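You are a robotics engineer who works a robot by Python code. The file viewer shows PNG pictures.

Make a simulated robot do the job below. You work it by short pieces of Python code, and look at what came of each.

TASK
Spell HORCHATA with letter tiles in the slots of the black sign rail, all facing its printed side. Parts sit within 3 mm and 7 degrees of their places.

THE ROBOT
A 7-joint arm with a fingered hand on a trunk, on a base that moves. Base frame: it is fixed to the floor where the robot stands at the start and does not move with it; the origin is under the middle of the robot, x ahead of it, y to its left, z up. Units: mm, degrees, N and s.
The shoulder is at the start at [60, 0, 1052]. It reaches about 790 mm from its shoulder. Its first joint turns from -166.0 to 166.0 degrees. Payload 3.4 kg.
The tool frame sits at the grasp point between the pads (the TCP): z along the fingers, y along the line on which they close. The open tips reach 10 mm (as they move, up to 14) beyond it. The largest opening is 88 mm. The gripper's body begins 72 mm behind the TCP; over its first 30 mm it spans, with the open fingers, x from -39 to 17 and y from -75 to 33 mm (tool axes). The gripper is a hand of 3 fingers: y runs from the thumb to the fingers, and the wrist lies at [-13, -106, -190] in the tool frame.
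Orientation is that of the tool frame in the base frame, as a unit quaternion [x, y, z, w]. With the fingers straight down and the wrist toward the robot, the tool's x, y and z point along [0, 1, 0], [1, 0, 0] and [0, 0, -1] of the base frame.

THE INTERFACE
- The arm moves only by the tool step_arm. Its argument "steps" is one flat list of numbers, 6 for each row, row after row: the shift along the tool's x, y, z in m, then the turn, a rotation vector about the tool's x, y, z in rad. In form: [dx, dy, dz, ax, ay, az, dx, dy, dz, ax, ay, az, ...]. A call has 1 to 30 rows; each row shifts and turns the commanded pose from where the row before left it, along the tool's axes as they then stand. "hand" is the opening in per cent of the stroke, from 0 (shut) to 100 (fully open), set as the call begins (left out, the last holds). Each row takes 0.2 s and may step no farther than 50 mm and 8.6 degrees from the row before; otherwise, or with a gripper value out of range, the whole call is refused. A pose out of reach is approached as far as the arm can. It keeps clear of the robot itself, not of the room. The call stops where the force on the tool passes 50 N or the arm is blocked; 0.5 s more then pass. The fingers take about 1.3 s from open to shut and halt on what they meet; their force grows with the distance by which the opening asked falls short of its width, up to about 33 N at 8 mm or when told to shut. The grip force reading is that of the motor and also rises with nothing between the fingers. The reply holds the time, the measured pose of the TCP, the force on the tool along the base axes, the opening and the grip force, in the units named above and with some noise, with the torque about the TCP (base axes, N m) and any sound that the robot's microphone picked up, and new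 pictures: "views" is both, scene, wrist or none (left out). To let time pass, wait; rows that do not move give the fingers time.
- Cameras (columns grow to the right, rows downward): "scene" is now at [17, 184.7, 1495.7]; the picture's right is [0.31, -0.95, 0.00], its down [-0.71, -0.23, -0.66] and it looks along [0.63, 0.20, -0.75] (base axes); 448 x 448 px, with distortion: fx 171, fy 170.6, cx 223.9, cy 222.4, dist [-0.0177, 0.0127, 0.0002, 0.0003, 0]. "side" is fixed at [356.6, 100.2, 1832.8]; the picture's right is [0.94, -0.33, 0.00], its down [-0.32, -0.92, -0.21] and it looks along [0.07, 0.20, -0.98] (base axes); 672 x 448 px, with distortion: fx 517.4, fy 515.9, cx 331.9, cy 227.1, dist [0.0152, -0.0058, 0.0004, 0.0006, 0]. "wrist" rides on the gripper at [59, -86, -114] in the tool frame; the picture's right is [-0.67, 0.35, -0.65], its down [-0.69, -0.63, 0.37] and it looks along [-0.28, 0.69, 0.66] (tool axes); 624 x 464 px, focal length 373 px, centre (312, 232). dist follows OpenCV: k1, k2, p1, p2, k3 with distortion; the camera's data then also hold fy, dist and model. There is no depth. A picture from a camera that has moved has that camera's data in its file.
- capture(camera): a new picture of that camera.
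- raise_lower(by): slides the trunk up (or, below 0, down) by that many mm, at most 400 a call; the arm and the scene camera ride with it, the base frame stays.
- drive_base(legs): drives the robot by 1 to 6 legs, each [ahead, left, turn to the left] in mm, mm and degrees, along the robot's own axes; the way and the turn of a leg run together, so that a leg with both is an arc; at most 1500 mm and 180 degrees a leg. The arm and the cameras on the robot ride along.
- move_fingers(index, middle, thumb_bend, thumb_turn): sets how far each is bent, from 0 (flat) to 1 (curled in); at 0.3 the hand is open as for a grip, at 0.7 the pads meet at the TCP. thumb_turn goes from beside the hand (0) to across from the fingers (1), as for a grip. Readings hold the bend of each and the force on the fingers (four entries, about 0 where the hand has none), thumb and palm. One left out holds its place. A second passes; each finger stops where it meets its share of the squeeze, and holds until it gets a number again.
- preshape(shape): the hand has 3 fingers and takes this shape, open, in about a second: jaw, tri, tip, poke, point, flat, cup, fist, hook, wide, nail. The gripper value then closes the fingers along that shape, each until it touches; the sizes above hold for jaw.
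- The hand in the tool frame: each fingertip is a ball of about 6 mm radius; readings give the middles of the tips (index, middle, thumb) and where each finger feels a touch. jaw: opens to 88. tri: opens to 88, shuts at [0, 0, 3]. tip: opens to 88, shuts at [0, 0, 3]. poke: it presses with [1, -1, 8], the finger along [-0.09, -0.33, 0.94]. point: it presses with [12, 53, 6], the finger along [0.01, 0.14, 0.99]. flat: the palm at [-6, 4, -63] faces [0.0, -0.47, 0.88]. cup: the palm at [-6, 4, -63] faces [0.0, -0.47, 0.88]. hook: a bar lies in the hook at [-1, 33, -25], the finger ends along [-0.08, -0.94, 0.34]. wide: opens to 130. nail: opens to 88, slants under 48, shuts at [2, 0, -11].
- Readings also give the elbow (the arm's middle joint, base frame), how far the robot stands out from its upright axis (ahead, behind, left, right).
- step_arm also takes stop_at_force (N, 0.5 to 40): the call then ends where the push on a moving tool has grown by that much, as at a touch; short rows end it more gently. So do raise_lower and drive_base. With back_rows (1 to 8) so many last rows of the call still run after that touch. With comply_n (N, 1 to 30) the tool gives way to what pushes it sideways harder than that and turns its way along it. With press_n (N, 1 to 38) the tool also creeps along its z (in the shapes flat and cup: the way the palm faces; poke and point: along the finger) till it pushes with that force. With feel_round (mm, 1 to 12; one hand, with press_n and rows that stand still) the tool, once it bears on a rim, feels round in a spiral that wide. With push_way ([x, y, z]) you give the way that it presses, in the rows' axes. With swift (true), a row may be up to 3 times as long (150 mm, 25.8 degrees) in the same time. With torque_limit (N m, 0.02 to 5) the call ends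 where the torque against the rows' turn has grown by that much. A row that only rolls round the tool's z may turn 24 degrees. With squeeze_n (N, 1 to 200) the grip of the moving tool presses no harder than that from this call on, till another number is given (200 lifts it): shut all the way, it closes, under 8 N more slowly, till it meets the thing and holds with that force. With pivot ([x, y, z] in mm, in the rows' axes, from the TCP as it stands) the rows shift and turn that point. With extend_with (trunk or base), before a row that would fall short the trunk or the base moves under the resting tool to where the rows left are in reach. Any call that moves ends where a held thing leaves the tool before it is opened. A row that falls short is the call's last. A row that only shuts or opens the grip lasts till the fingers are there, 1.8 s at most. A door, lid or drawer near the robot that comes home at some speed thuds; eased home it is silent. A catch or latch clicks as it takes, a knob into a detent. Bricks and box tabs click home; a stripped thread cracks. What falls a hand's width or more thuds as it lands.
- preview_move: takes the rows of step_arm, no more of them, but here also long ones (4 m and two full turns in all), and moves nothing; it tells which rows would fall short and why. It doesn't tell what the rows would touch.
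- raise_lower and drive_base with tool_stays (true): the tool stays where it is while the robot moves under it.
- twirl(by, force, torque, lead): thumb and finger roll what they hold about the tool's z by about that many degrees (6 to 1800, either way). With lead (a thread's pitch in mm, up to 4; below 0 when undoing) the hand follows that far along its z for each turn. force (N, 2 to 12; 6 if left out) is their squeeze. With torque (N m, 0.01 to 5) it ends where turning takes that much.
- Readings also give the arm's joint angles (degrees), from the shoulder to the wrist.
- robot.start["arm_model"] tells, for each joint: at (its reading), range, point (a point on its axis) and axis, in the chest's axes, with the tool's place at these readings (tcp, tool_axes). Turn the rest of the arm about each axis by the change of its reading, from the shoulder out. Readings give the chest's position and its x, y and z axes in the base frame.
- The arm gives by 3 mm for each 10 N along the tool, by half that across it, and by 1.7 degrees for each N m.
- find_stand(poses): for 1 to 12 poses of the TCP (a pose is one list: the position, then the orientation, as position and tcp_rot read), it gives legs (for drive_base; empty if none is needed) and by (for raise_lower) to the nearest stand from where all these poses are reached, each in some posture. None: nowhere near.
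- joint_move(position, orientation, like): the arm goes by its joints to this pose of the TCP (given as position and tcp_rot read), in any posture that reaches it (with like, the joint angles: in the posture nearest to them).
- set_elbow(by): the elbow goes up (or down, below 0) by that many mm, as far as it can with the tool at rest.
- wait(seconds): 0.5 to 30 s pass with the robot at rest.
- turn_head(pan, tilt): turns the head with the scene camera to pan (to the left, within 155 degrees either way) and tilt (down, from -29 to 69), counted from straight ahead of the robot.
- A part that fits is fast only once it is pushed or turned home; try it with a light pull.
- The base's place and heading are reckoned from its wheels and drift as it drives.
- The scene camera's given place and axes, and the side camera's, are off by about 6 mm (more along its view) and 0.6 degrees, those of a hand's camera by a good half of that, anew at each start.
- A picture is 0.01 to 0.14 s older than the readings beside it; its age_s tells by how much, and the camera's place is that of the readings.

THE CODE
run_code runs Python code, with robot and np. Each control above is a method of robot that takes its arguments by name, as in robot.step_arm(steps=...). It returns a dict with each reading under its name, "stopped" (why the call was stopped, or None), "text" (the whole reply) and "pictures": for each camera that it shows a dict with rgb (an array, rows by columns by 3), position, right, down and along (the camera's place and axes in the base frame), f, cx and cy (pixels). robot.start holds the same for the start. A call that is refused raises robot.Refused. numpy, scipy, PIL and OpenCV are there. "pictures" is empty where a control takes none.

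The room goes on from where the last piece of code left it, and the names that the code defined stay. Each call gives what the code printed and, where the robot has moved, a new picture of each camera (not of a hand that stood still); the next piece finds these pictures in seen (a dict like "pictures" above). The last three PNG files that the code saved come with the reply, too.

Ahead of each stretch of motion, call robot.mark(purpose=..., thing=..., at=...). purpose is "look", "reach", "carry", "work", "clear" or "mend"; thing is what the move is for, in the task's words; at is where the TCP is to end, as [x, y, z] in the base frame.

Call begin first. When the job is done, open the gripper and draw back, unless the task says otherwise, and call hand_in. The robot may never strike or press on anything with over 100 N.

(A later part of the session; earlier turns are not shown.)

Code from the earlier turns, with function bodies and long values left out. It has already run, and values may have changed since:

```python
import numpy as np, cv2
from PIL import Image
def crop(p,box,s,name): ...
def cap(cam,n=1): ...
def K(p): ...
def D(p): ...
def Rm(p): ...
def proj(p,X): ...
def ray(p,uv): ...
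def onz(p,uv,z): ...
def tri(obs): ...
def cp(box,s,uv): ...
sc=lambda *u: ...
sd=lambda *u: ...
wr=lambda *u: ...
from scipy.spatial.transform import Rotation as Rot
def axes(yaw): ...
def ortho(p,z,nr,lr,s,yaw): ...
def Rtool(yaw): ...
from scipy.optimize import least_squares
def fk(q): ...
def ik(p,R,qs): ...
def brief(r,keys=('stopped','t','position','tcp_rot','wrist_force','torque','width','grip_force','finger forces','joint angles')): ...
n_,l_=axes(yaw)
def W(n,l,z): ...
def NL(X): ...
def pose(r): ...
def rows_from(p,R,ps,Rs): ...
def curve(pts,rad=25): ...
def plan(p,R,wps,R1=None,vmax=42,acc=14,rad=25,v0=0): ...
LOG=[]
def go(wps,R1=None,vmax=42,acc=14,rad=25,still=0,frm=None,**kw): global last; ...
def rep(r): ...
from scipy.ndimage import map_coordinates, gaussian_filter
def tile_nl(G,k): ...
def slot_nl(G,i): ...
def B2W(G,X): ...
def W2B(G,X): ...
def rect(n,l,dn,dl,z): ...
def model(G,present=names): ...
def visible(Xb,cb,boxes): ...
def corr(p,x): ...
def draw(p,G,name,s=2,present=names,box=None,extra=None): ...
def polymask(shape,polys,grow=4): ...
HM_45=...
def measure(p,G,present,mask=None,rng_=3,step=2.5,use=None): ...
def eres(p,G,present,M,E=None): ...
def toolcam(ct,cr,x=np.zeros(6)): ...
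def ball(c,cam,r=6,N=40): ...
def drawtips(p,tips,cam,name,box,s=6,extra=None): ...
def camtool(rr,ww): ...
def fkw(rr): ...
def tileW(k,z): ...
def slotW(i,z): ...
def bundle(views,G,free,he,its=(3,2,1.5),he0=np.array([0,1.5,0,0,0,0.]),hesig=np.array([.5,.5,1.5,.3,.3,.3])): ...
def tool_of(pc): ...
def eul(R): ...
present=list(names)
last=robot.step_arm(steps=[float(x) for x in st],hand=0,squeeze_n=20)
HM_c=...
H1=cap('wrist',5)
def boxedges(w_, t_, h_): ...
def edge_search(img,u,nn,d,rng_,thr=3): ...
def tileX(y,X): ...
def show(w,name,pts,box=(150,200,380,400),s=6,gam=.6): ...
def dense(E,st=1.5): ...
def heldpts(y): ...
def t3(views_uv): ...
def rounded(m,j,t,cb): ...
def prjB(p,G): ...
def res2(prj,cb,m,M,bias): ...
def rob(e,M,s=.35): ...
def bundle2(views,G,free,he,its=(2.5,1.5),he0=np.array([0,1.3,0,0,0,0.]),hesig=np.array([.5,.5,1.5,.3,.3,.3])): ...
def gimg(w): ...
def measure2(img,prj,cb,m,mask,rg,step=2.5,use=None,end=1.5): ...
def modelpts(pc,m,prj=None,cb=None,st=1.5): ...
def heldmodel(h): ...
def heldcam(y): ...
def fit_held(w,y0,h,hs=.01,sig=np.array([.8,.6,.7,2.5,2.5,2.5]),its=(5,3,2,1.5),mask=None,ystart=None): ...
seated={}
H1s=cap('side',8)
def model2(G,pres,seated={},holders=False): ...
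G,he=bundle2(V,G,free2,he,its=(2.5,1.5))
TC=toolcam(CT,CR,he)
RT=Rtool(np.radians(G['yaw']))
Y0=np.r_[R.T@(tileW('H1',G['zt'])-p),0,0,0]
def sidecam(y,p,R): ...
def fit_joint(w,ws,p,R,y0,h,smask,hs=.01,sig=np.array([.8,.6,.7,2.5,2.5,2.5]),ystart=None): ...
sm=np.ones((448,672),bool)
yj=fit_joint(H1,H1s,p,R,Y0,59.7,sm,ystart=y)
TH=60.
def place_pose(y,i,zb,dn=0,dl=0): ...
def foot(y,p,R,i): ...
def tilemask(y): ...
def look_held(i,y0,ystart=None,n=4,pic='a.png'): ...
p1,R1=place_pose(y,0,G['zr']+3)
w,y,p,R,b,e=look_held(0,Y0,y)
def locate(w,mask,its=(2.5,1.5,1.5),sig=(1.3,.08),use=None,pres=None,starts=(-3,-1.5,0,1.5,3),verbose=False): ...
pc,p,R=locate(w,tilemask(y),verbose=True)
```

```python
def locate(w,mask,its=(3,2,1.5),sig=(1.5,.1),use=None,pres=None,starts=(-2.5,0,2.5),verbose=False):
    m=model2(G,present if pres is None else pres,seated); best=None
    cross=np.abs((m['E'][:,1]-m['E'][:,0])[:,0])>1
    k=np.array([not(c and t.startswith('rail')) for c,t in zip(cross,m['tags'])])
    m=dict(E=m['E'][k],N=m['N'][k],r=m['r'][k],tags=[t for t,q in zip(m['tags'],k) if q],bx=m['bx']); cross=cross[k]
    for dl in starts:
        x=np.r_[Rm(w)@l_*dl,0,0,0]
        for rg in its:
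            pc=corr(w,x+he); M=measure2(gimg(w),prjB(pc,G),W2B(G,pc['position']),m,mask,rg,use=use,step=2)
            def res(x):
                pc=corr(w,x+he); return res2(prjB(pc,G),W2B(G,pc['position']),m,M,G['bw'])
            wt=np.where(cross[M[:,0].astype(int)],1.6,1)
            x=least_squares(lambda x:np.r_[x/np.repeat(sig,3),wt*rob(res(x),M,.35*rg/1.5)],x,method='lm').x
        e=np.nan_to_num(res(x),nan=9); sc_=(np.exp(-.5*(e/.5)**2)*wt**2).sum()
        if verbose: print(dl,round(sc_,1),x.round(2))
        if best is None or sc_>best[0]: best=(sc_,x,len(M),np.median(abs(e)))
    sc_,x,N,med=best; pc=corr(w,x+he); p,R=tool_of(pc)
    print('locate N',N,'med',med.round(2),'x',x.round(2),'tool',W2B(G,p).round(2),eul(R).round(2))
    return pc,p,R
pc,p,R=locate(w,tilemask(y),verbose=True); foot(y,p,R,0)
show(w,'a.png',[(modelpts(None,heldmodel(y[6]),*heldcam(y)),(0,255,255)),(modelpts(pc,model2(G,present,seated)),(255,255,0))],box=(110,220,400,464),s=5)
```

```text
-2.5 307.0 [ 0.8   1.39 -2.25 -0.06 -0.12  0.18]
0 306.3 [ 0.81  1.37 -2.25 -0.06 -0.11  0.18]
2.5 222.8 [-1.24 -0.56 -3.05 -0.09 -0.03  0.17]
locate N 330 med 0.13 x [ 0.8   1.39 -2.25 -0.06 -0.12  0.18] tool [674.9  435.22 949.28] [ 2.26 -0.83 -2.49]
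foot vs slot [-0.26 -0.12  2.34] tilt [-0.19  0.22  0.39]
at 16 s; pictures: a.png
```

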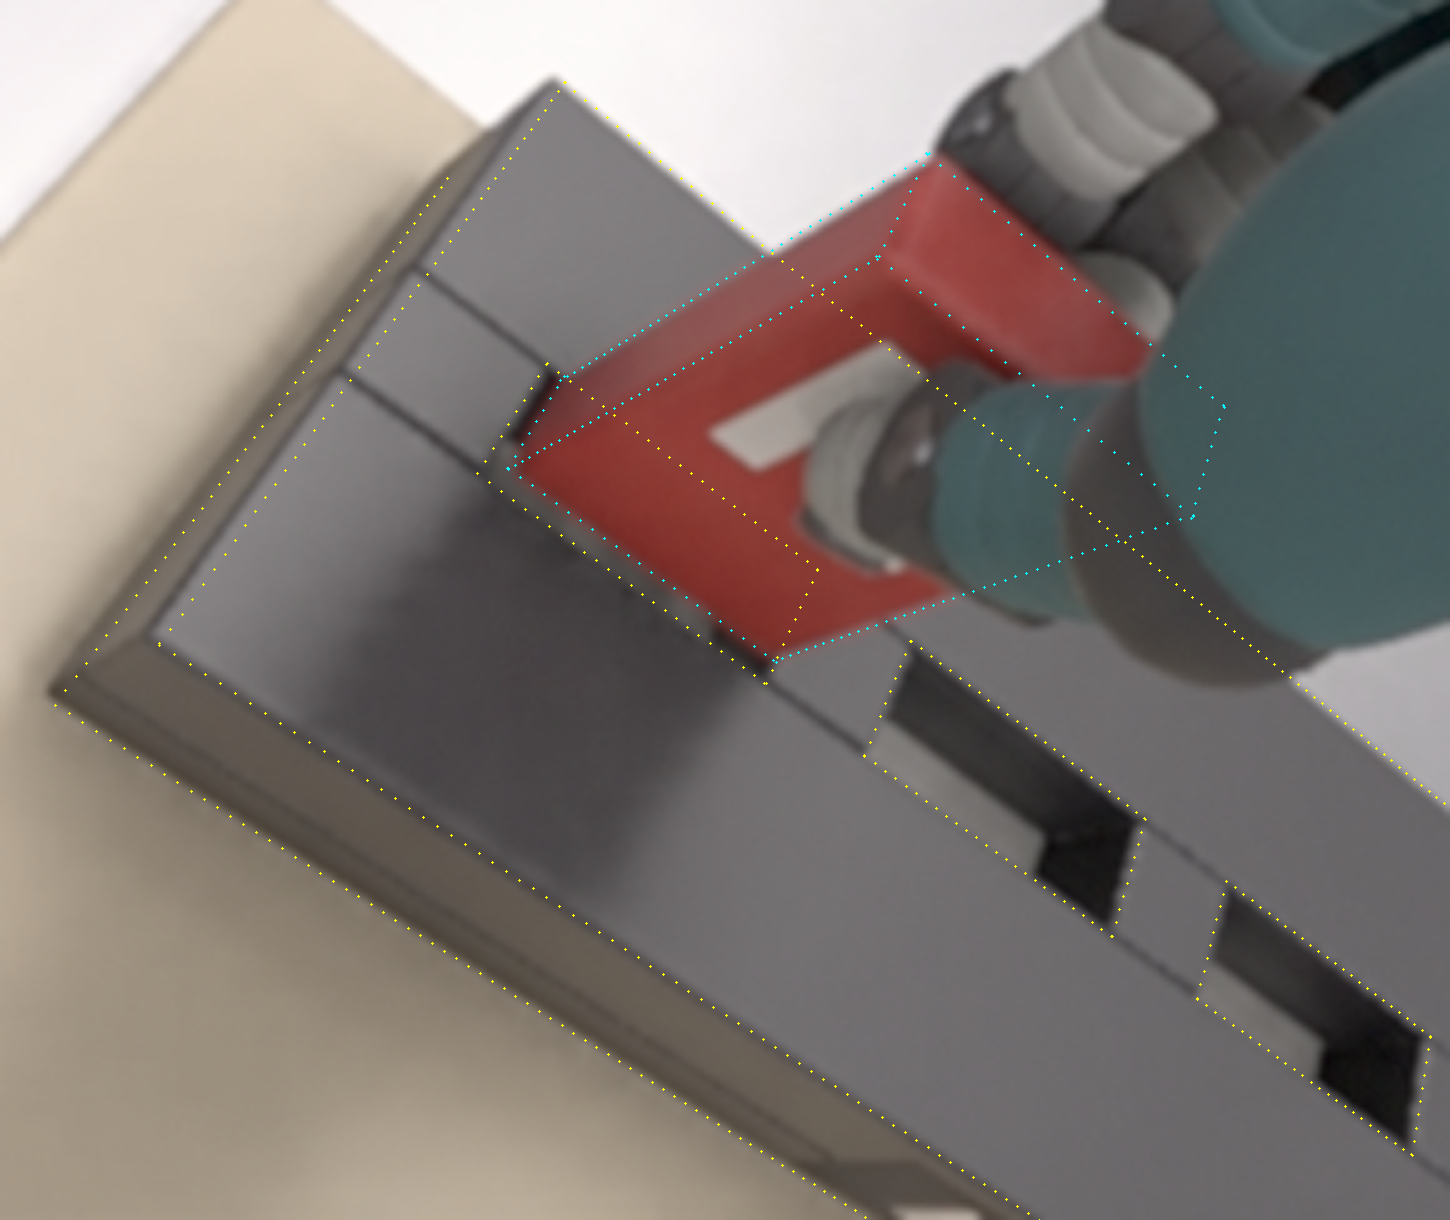

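```python
def insert(y,p,R,i,depth=17.5,dn=0,dl=0,force=4,rowlen=3.):
    global last
    b=W2B(G,p+R@tileX(y,np.array([0,0,y[6]])))[2]-G['zr']
    z1=max(min(b-.8,b*.6),1.2) if b>1.5 else b
    pa,R1=place_pose(y,i,G['zr']+z1,dn,dl); pb,_=place_pose(y,i,G['zr']-depth,dn,dl)
    n=int(np.ceil((z1+depth)/rowlen)); ps=[pa]+[pa+(pb-pa)*(k+1)/n for k in range(n)]
    last=robot.step_arm(steps=rows_from(p,R,ps,[R1]*len(ps)),stop_at_force=force); LOG.append(last); rep(last)
    print([l for l in last['text'].split('\n') if 'sound' in l or 'stop' in l or 'touch' in l])
insert(y,p,R,0)
w,y2,p,R,b,e=look_held(0,Y0,y)
```

```text
t 17.7 stop None nlz [675.  436.4 930. ] rot [ 2.49 -1.22 -2.86] F [-1.6  0.5  1. ] w 5.0 g 20.0 ff [14.1, 6.0, 0.0, 0.0, 21.5, 0.0] q [-164.0, -57.0, -116.0, 80.0, -88.0, 54.0, 71.0]
['touch: [[3.0, 4.8, 3.4], [-9.6, 6.2, 2.2], [-0.6, -7.8, 3.0]]']
held [ -1.06   0.89 -12.14   0.28  -3.03   0.74  60.  ] N 112 cost 11.5 med 0.3 {3: -0.08, 5: -0.37, 6: 0.1, 7: 0.15, 8: -0.27, 11: 0.06} bottom [-4.23  0.58 47.78]
locate N 324 med 0.1 x [ 0.91  1.51 -1.79 -0.04 -0.07  0.06] tool [675.27 435.6  930.1 ] [ 2.51 -1.22 -3.01]
foot vs slot [  0.83  -0.9  -16.78] tilt [-0.51 -0.85 -3.77]
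at 18 s; pictures: scene, wrist, side, a.png
```

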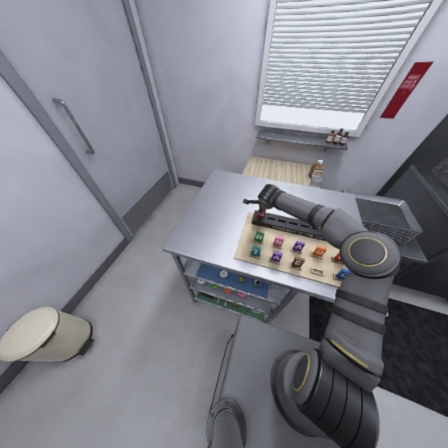

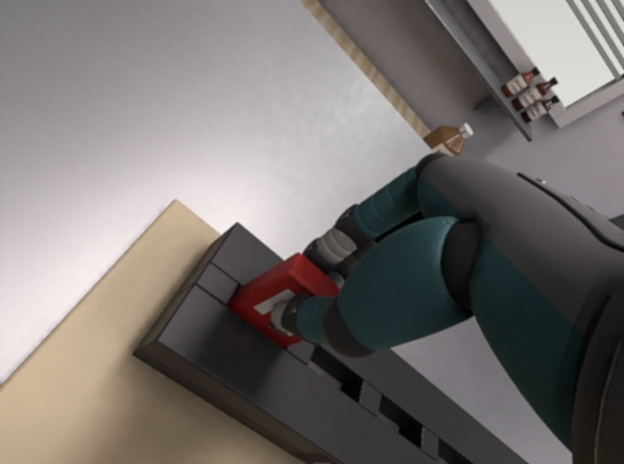

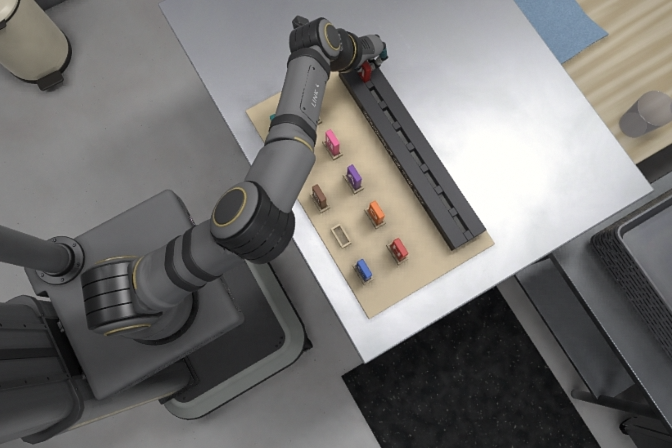

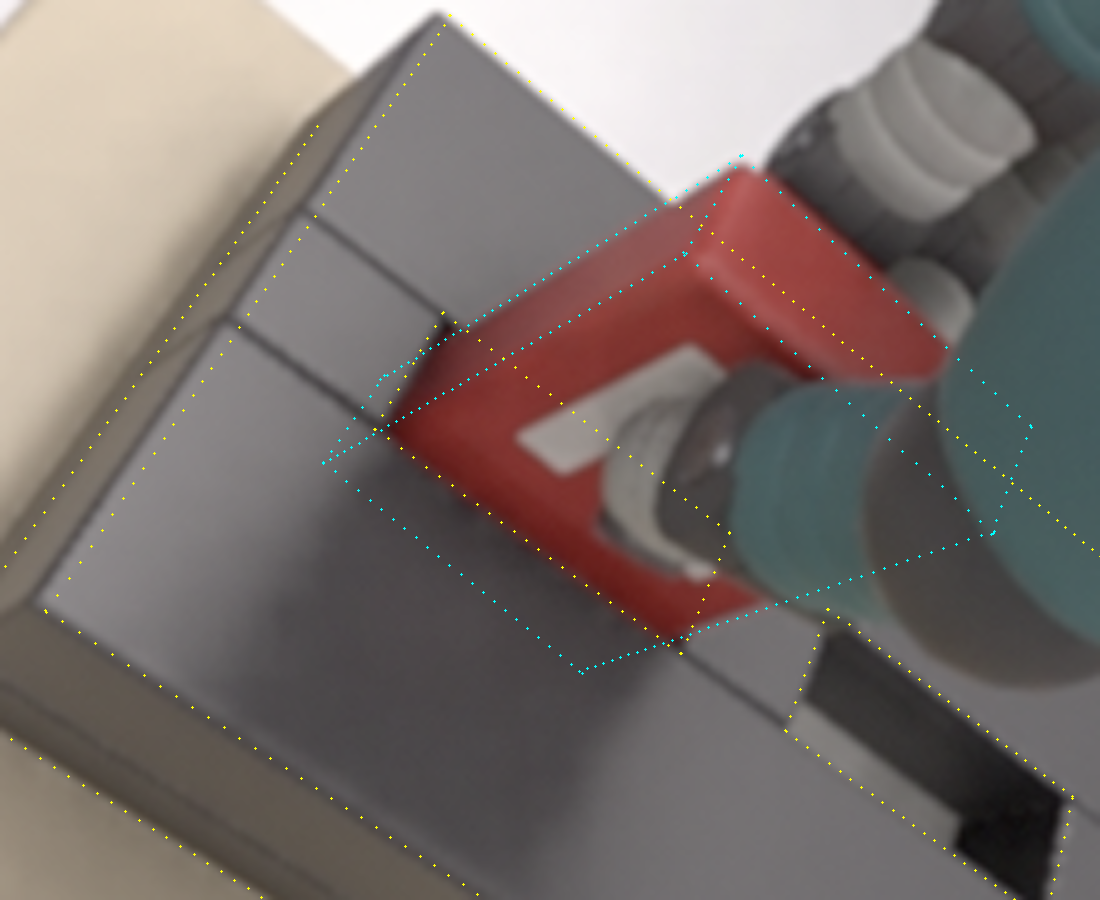

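```python
pc,p,R=locate(w,tilemask(y))
n1,l1=slot_nl(G,1); img=gimg(w)
for nm,pa,pb in [('back wall foot',(n1+G['sw']/2,l1+5),(n1+G['sw']/2,l1-12)),('right wall foot',(n1+5.5,l1-G['sl']/2),(n1+3.5,l1-G['sl']/2))]:
    zs=np.arange(G['zr']+3,G['zr']-26,-.5); prof=[]
    for z in zs:
        u=proj(pc,B2W(G,np.linspace((*pa,z),(*pb,z),12))); prof.append(map_coordinates(w['f32'].mean(2),[u[:,1],u[:,0]],order=1).mean())
    print(nm,[(round(float(G['zr']-z),1),int(v)) for z,v in zip(zs,prof)][::2])
print(last['text'])
```

```text
locate N 323 med 0.1 x [ 0.91  1.49 -1.79 -0.03 -0.07  0.06] tool [675.28 435.6  930.1 ] [ 2.51 -1.22 -3.01]
back wall foot [(-3.0, 64), (-2.0, 64), (-1.0, 62), (0.0, 47), (1.0, 25), (2.0, 14), (3.0, 13), (4.0, 13), (5.0, 13), (6.0, 13), (7.0, 13), (8.0, 15), (9.0, 15), (10.0, 16), (11.0, 17), (12.0, 17), (13.0, 17), (14.0, 18), (15.0, 18), (16.0, 21), (17.0, 36), (18.0, 56), (19.0, 69), (20.0, 72), (21.0, 72), (22.0, 72), (23.0, 71), (24.0, 67), (25.0, 63)]
right wall foot [(-3.0, 54), (-2.0, 54), (-1.0, 60), (0.0, 61), (1.0, 35), (2.0, 8), (3.0, 3), (4.0, 3), (5.0, 3), (6.0, 3), (7.0, 2), (8.0, 2), (9.0, 2), (10.0, 3), (11.0, 3), (12.0, 3), (13.0, 3), (14.0, 2), (15.0, 2), (16.0, 3), (17.0, 12), (18.0, 34), (19.0, 49), (20.0, 55), (21.0, 58), (22.0, 61), (23.0, 62), (24.0, 63), (25.0, 64)]
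t: 17.7
position: [576.4, 560.2, 930.0]
tcp_rot: [0.653, 0.757, 0.022, -0.01]
wrist_force: [-1.7, 0.2, 1.0]
torque: [-0.01, 0.02, 0.04]
width: 5.0
grip_force: 20.0
shape: jaw
bend: [0.68, 0.68, 0.67, 1.0]
finger forces: [14.1, 6.0, 0.0, 0.0, 21.5, 0.0]
fingertips: [[2.9, 8.0, 4.9], [-7.9, 9.5, 1.7], [0.8, -9.9, 3.2]]
touch: [[3.0, 4.8, 3.4], [-9.6, 6.2, 2.2], [-0.6, -7.8, 3.0]]
joint angles: [-163.6, -57.3, -115.7, 80.4, -88.2, 53.5, 71.1]
elbow: [305.3, 267.8, 1179.7]
joints allow a turn about the tool's z of: [10.0, -80.0]
trunk travel left (down, up): [-525.0, 65.0]
robot x, y, heading: [14.7, 245.9, 11.0]
stands out: [653.0, 263.0, 279.0, 281.0]
chest position: [15.2, 248.0, 1051.2]
chest axes: [[0.9819, 0.1893, 0.0], [-0.1893, 0.9819, -0.0006], [-0.0002, 0.0006, 1.0]]
head pan, tilt: [17.9, 48.4]
at 18 s; pictures: none, as the robot has not moved
```

```python
d=R.T@W(-.3,0,-1.5)/1000
last=robot.step_arm(steps=[float(x) for x in list(d)+[0,0,0]]*2,stop_at_force=3); LOG.append(last); rep(last); print(last['fingertips'])
w=cap('wrist',3); pc,p,R=locate(w,tilemask(y)); foot(y,p,R,0)
```

```text
t 18.2 stop None nlz [675.8 437.8 926.6] rot [ 2.49 -1.22 -2.86] F [-1.9  1.3  2. ] w 5.0 g 19.5 ff [14.1, 5.9, 0.0, 0.0, 21.6, 0.1] q [-164.0, -57.0, -116.0, 80.0, -88.0, 53.0, 71.0]
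[[2.9, 8.0, 4.9], [-7.9, 9.5, 1.7], [0.8, -9.9, 3.2]]
locate N 325 med 0.1 x [ 0.3   0.64 -0.65 -0.07 -0.04  0.09] tool [675.38 435.37 928.86] [ 2.53 -1.33 -2.98]
foot vs slot [  0.63   0.23 -18.07] tilt [ 0.07 -0.28 -0.11]
at 18 s; pictures: scene, wrist, side
```

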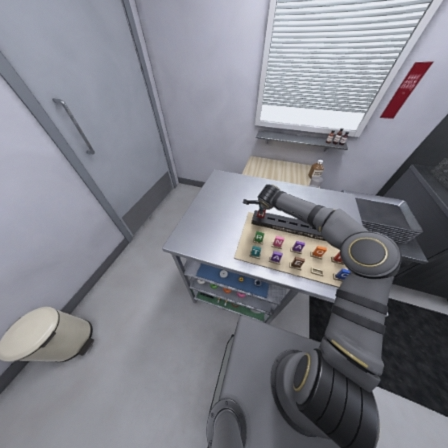

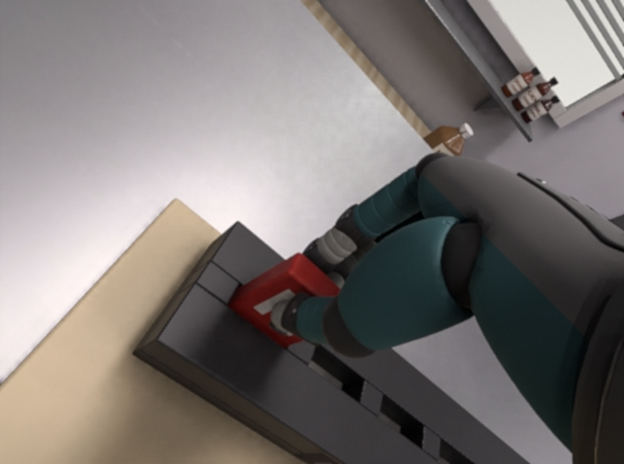

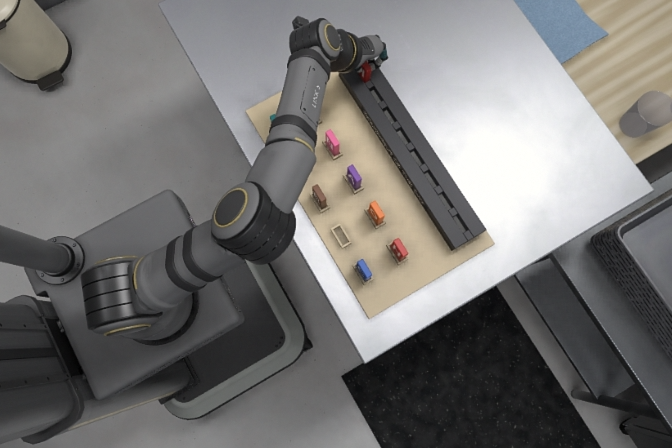

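```python
def campose(n=1):
    w=cap('wrist',n); return tool_of(corr(w,he))
ZS=G['zr']-18+TH
def release(i,p,R,letter,up=None):
    global last
    top=np.r_[p[:2],ZS+24] if up is None else up
    robot.mark(purpose='clear',thing='letter tile '+letter,at=top.round().tolist())
    ps,Rs=plan(p,R,[top],None,acc=14)
    last=robot.step_arm(steps=[0.]*12+rows_from(p,R,ps,Rs),hand=45); LOG.append(last); rep(last)
    seated[i]=ZS
def reach(k,letter):
    p,R=campose(); tgt=tileW(k,G['zt']-12)+W(0.3,1.3,0)
    robot.mark(purpose='reach',thing='letter tile '+letter,at=tgt.round().tolist())
    go([np.r_[tgt[:2],max(p[2],G['zt']+40)],tgt],R1=RT,frm=(p,R),rad=36,acc=14,vmax=46)
    w=cap('wrist',3); pc,p,R=locate(w,HM_45,starts=(0,)); print('to go',NL(tgt-p).round(2))
    return w,p,R,tgt
release(0,p,R,'H')
wrel=cap('wrist',2); Image.fromarray(wrel['rgb']).save('b.png')
w,p,R,tgt=reach('O','O')
```

```text
t 21.2 stop None nlz [676.6 436.9 962.5] rot [ 2.65 -1.24 -3.19] F [-0.3  0.3 -0.4] w 37.9 g 0.0 ff [0.1, 0.1, 0.0, 0.0, 0.0, 0.1] q [-163.0, -55.0, -113.0, 78.0, -85.0, 56.0, 67.0]
t 23.8 stop None nlz [551.2 181.3 917.1] rot [0.34 0.13 0.15] F [-0.3  0.2  0.1] w 37.9 g 0.0 ff [0.0, 0.0, 0.0, 0.1, 0.0, 0.0] q [-98.0, -45.0, -98.0, 124.0, -83.0, 32.0, 50.0]
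locate N 824 med 0.12 x [ 0.5  -0.51 -0.73 -0.03  0.02  0.06] tool [551.22 181.68 916.89] [0.28 0.08 0.29]
to go [ 0.43 -0.22 -0.07]
at 24 s; pictures: scene, wrist, side, b.png
```

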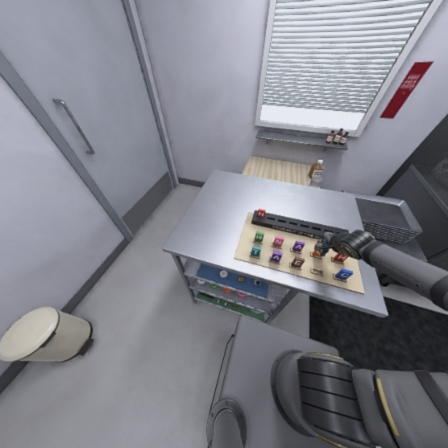

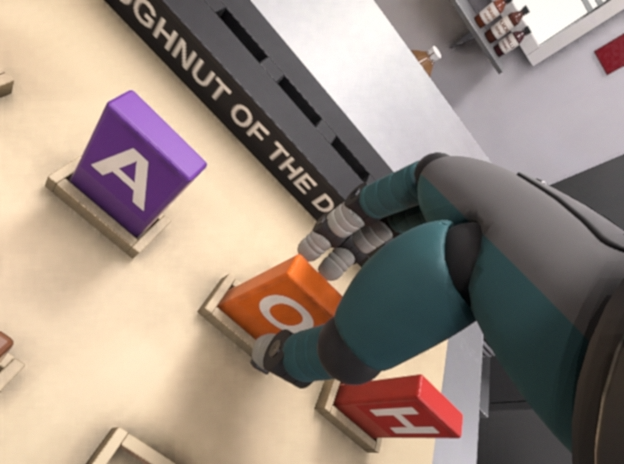

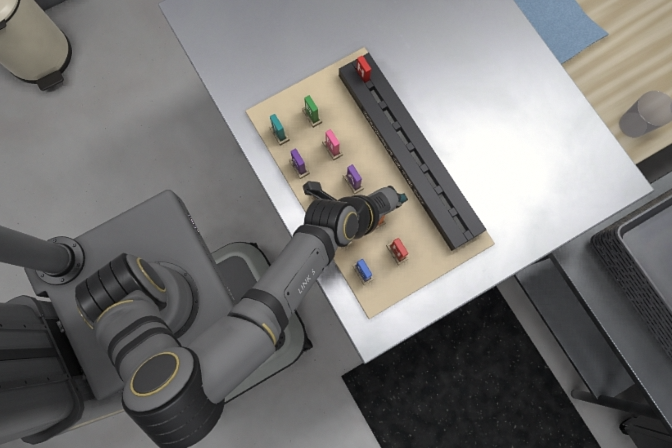

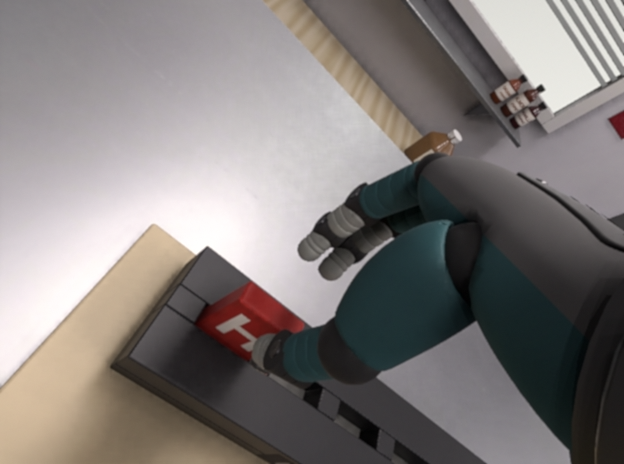

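```python
YP=y.copy()
def grip(p,R,tgt,k):
    global last
    d=tgt-p; d=d if np.linalg.norm(d)>.7 else d*0
    st=list(R.T@d/1000)+[0,0,0]+[0.]*6*5
    last=robot.step_arm(steps=[float(x) for x in st],hand=0,squeeze_n=20); LOG.append(last); rep(last)
    w=cap('wrist',2); pres=[q for q in present if q!=k]
    pc,p,R=locate(w,tilemask(np.array([-1,.3,-12,0,0,0,TH])),starts=(0,),pres=pres)
    y0=np.r_[R.T@(tileW(k,G['zt'])-p),0,0,0]; print('y0',y0.round(2),last['fingertips'])
    return w,p,R,y0
def clearance(ps,Rs,y):
    obs=[(*tile_nl(G,k),G['tt'],G['tw'],G['zt']) for k in present]+[(*slot_nl(G,s),G['tt'],G['tw'],ZS) for s in seated]+[(G['nr'],G['lr'],G['RD'],G['RL'],G['zr'])]
    F=np.array([W2B(G,p+R@tileX(y,np.array([0,0,y[6]]))) for p,R in zip(ps,Rs)])
    F=np.concatenate([np.linspace(a,b,10) for a,b in zip(F[:-1],F[1:])]); out=[]
    for n,l,dn,dl,z in obs:
        g=np.c_[abs(F[:,0]-n)-(dn+G['tt'])/2,abs(F[:,1]-l)-(dl+G['tw'])/2,F[:,2]-z].clip(0); out.append(np.linalg.norm(g,axis=1).min())
    return min(out[:-1]),out[-1]
def carry(k,i,letter,p,R,y0,hover=5.5):
    global last
    present.remove(k); yp=YP.copy(); yp[0]+=y0[0]-Y0[0]; yp[2]+=y0[2]-Y0[2]
    p1,R1=place_pose(yp,i,G['zr']+hover); fz=p[2]-(G['zt']-TH)
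    for zf in (935,940,945,950,955,960,965):
        zc=zf+fz; wps=[np.r_[p[:2],zc],np.r_[p1[:2],zc],p1]
        ps,Rs=plan(p,R,wps,R1,46,13,[40,32]); 
        f=np.clip((np.arange(len(ps))+1-2)/(len(ps)-3),0,1); rv=Rot.from_matrix(R.T@R1).as_rotvec(); Rs=[R@Rot.from_rotvec(rv*t).as_matrix() for t in f]
        c=clearance([p]+list(ps),[R]+Rs,yp)
        if c[0]>=13: break
    print('foot height',zf,'clear',np.round(c,1),'rows',len(ps))
    robot.mark(purpose='carry',thing='letter tile '+letter,at=place_pose(yp,i,G['zr']-18)[0].round().tolist())
    last=robot.step_arm(steps=rows_from(p,R,ps,Rs)); LOG.append(last); rep(last); print(last['fingertips'])
    return look_held(i,y0,yp)
wg,p,R,y0=grip(p,R,tgt,'O')
assert 2<last['width']<10
w,y,p,R,b,e=carry('O',1,'O',p,R,y0)
```

```text
t 26.3 stop None nlz [552.1 180.6 917.1] rot [ 0.32 -0.03  0.06] F [ 0.7 -1.5  0.2] w 6.0 g 20.3 ff [15.4, 5.4, 0.1, 0.0, 19.9, 0.1] q [-98.0, -44.0, -98.0, 123.0, -83.0, 32.0, 50.0]
locate N 760 med 0.11 x [-0.44 -0.33 -1.56 -0.01 -0.01  0.05] tool [551.42 180.6  916.77] [0.19 0.07 0.01]
y0 [ -0.41  -0.09 -12.05   0.     0.     0.  ] [[10.2, 6.6, 3.0], [-9.7, 8.8, 2.0], [2.4, -12.2, 1.4]]
foot height 935 clear [16.3  5.5] rows 11
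t 28.9 stop None nlz [673.3 386.4 953.8] rot [ 2.43 -0.97 -2.86] F [-0.4  0.3  0. ] w 6.4 g 20.2 ff [14.0, 5.1, 0.1, 0.1, 19.1, 0.1] q [-154.0, -52.0, -114.0, 86.0, -82.0, 51.0, 65.0]
[[6.2, 7.2, 3.2], [-8.8, 9.1, 2.6], [0.6, -11.4, 2.5]]
held [ 8.00e-02 -2.00e-02 -1.22e+01 -5.40e-01 -1.47e+00 -2.05e+00  6.00e+01] N 162 cost 8.8 med 0.17 {3: -0.01, 4: 0.01, 5: 0.08, 6: 0.05, 7: -0.14, 8: -0.26, 11: -0.05} bottom [-1.45  0.57 47.78]
locate N 390 med 0.1 x [ 0.67  1.73 -1.28 -0.11 -0.12  0.07] tool [672.51 383.95 953.85] [ 2.23 -1.11 -2.7 ]
foot vs slot [-1.89 -0.12  7.09] tilt [ 0.73 -1.66 -0.68]
at 29 s; pictures: scene, wrist, side, a.png
```

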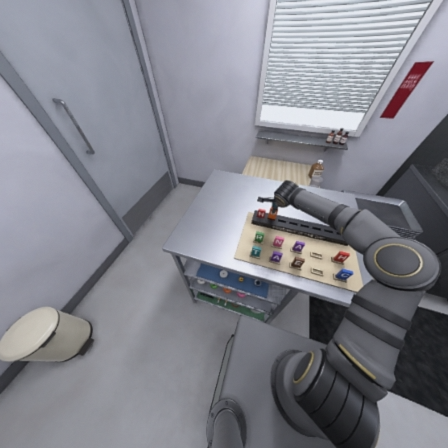

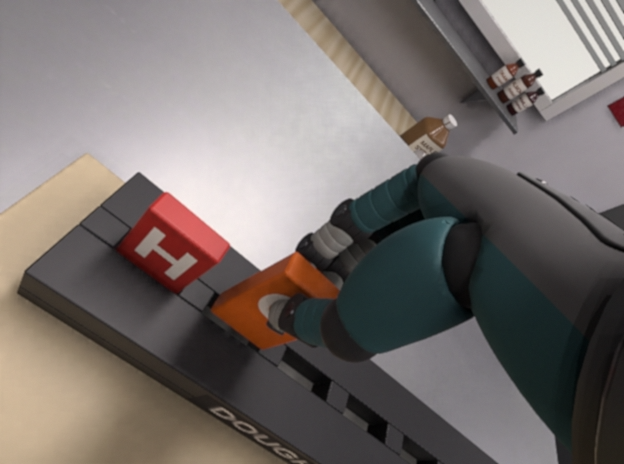

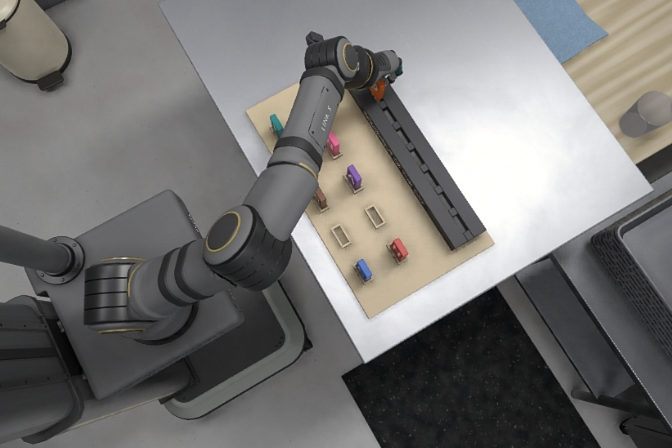

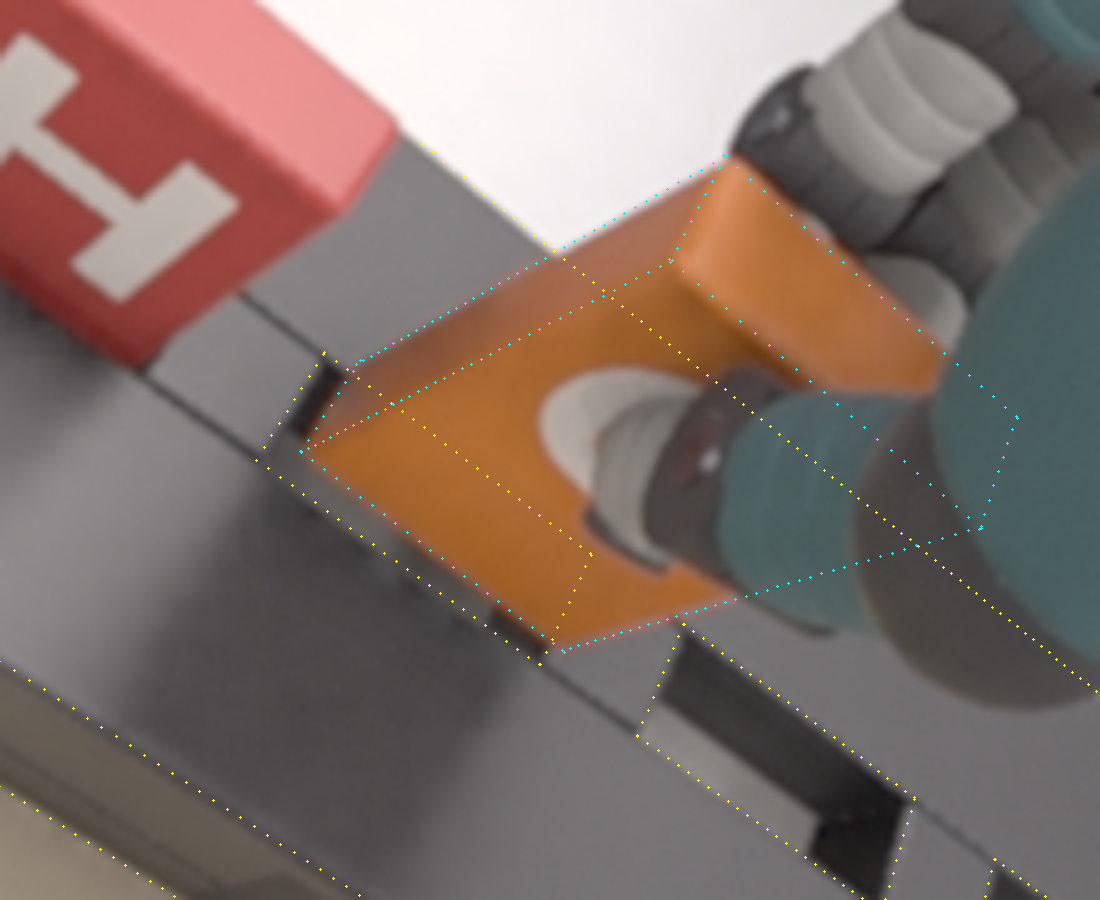

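```python
def insert(y,p,R,i,depth=19.8,dn=-.25,dl=0,force=4,rowlen=3.5):
    global last
    b=W2B(G,p+R@tileX(y,np.array([0,0,y[6]])))[2]-G['zr']
    z1=min(b-.3,4.)
    pa,R1=place_pose(y,i,G['zr']+z1,dn,dl); pm,_=place_pose(y,i,G['zr']-2,dn,dl); pb,_=place_pose(y,i,G['zr']-depth,dn,dl)
    n=int(np.ceil((depth-2)/rowlen)); ps=[pa]+[pa+(pm-pa)*(k+1)/3 for k in range(3)]+[pm+(pb-pm)*(k+1)/n for k in range(n)]
    last=robot.step_arm(steps=rows_from(p,R,ps,[R1]*len(ps)),stop_at_force=force); LOG.append(last); rep(last); print(last['fingertips'])
    w=cap('wrist',3); pc,p,R=locate(w,tilemask(y)); b,e=foot(y,p,R,i)
    show(w,'a.png',[(modelpts(None,heldmodel(y[6]),*heldcam(y)),(0,255,255)),(modelpts(pc,model2(G,present,seated)),(255,255,0))],box=(150,220,370,400),s=4)
    return p,R,b
p,R,b=insert(y,p,R,1)
```

```text
t 30.7 stop stopped in row 6: the force on the tool changed by as much as was asked; the commanded pose now lies on the row's line, as far along as the tool got nlz [676.2 387.3 944.6] rot [ 1.84  0.47 -2.13] F [1.1 0.8 2.1] w 6.5 g 19.8 ff [14.6, 5.3, 0.0, 0.0, 19.7, 0.0] q [-156.0, -54.0, -114.0, 83.0, -82.0, 52.0, 62.0]
[[6.2, 7.2, 3.2], [-9.5, 9.3, 2.9], [0.6, -11.4, 2.5]]
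locate N 373 med 0.11 x [-0.37  0.99 -1.83 -0.08 -0.1  -0.06] tool [675.44 385.71 945.28] [ 1.69  0.42 -2.16]
foot vs slot [-0.24  1.23 -1.5 ] tilt [ 0.21 -0.13 -0.12]
at 31 s; pictures: scene, wrist, side, a.png
```

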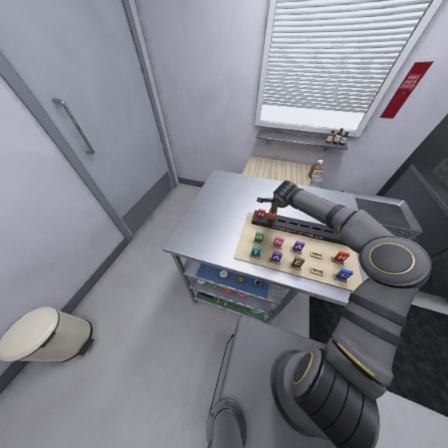

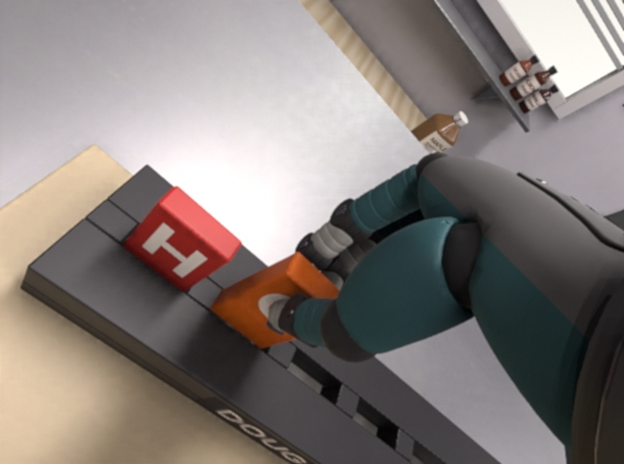

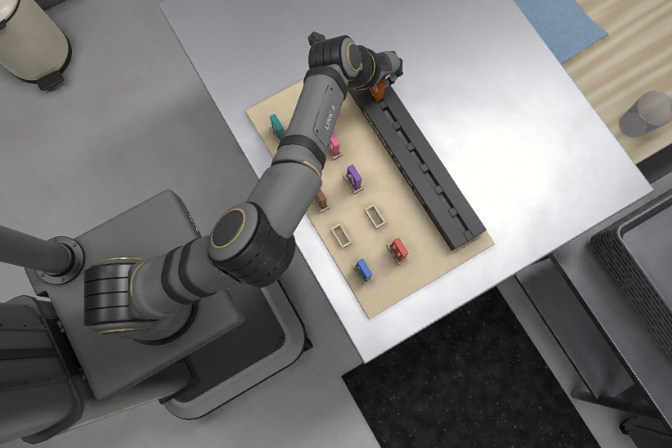

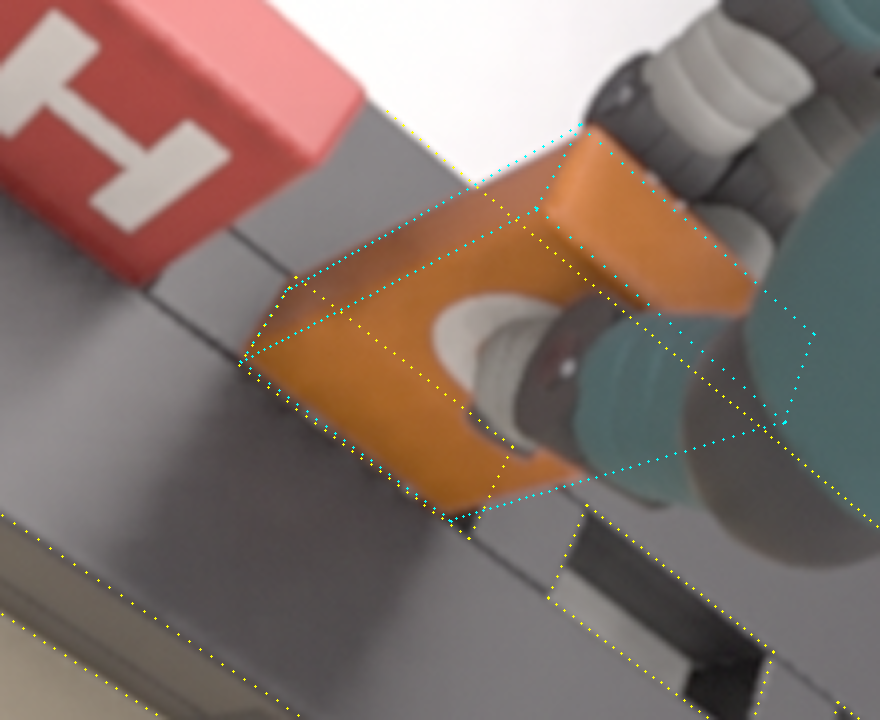

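```python
w,y2,p,R,b,e=look_held(1,y0,y)
show(w,'b.png',[],box=(195,280,295,365),s=12)
```

```text
held [-4.600e-01 -0.000e+00 -1.213e+01 -1.000e+00  3.000e-02 -1.750e+00
  6.000e+01] N 158 cost 7.8 med 0.15 {3: -0.01, 4: -0.01, 5: 0.02, 6: 0.07, 7: 0.05, 8: -0.24, 11: 0.02} bottom [-0.41  1.05 47.86]
locate N 373 med 0.11 x [-0.36  0.99 -1.82 -0.08 -0.1  -0.06] tool [675.44 385.7  945.27] [ 1.68  0.42 -2.17]
foot vs slot [ 0.27  2.24 -1.56] tilt [ 1.7  -0.6  -0.43]
at 31 s; pictures: a.png, b.png
```

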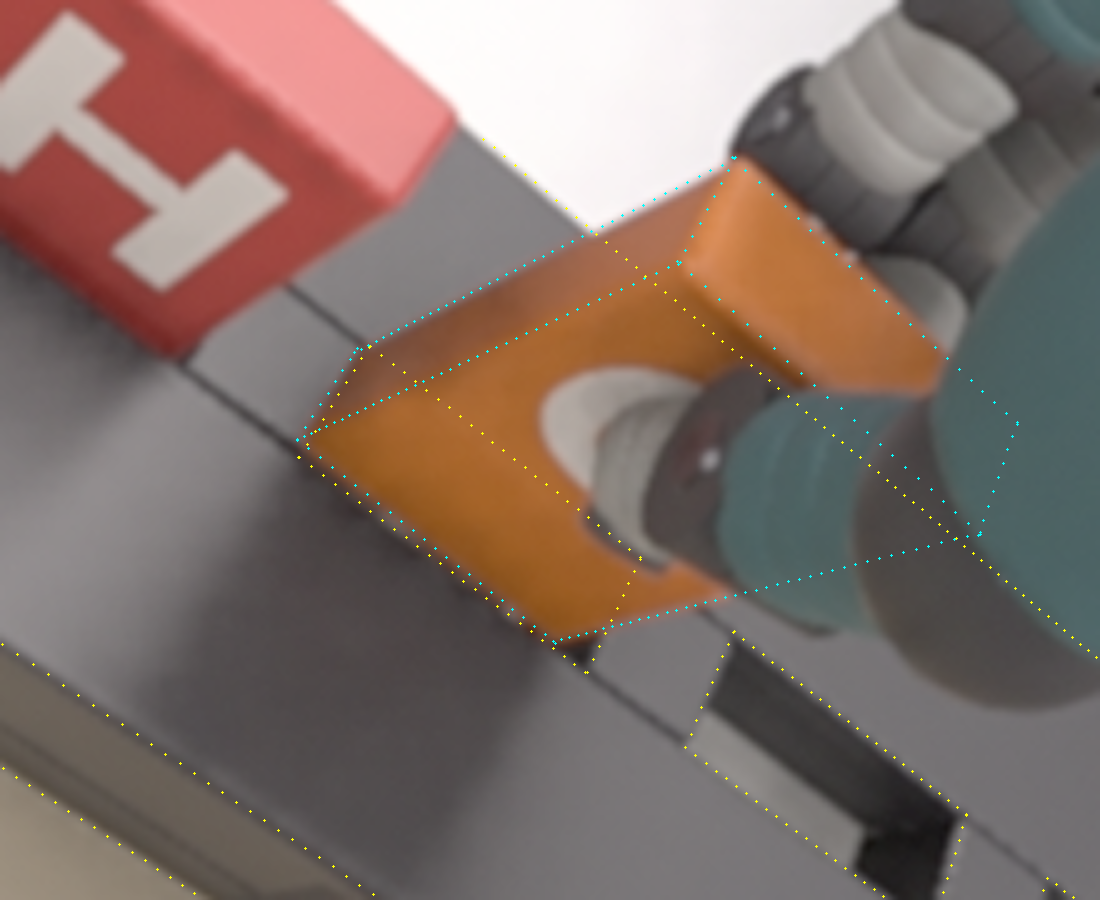

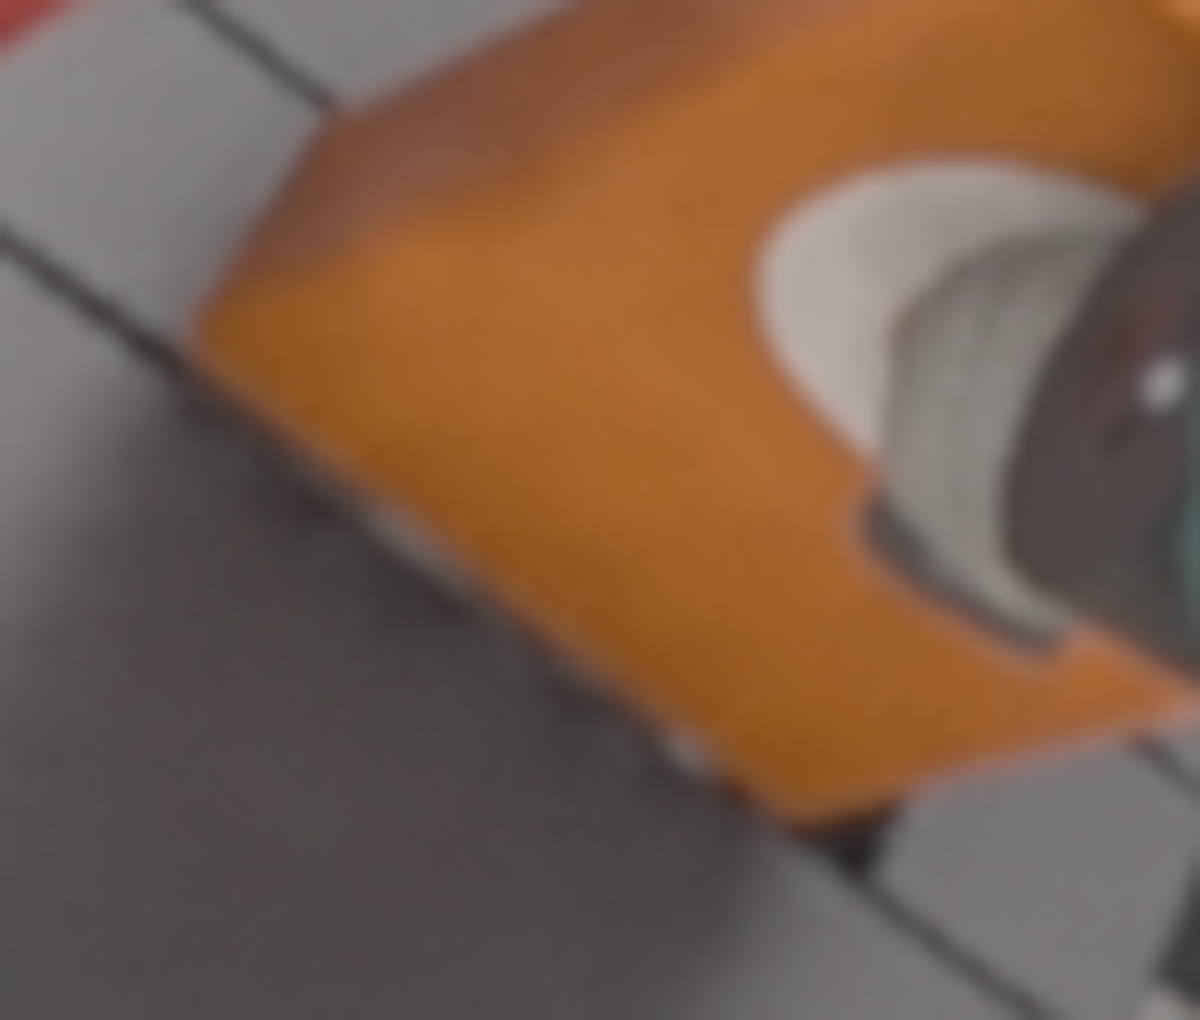

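```python
TH=59.4
y2=fit_held(w,y0,TH,ystart=y2); foot(y2,p,R,1)
robot.mark(purpose='mend',thing='letter tile O',at=place_pose(y2,1,G['zr']+1.5)[0].round().tolist())
p1,R1=place_pose(y2,1,G['zr']+1.5)
last=robot.step_arm(steps=rows_from(p,R,[p+[0,0,2.],p1],[R,R1])); LOG.append(last); rep(last)
w,y,p,R,b,e=look_held(1,y0,y2)
```

```text
held [-4.800e-01  5.000e-02 -1.201e+01 -7.200e-01  1.900e-01 -1.890e+00
  5.940e+01] N 157 cost 7.8 med 0.15 {3: -0.06, 4: 0.01, 5: -0.06, 6: 0.06, 7: 0.06, 8: -0.32, 11: 0.04} bottom [-0.27  0.8  47.38]
foot vs slot [ 0.03  2.38 -1.08] tilt [ 1.87 -0.33 -0.29]
t 31.5 stop None nlz [675.1 386.4 947.2] rot [-0.07  0.98 -1.81] F [ 0.3 -0.5 -0.1] w 5.5 g 19.5 ff [14.2, 4.9, 0.1, 0.0, 19.0, 0.0] q [-156.0, -54.0, -114.0, 82.0, -81.0, 54.0, 61.0]
held [-5.000e-02 -1.600e-01 -1.204e+01  2.300e-01  6.700e-01 -1.000e-01
  5.940e+01] N 166 cost 10.6 med 0.14 {3: -0.43, 4: -0.03, 5: 0.07, 6: 0.16, 7: 0.96, 8: -0.23, 11: 0.05} bottom [ 0.65 -0.4  47.35]
locate N 377 med 0.14 x [-0.77  1.63  0.03 -0.04 -0.07 -0.13] tool [675.02 385.32 946.86] [ 0.01  0.98 -1.86]
foot vs slot [-2.05  1.57  0.54] tilt [ 0.68  1.2  -1.77]
at 31 s; pictures: scene, wrist, side, a.png
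```

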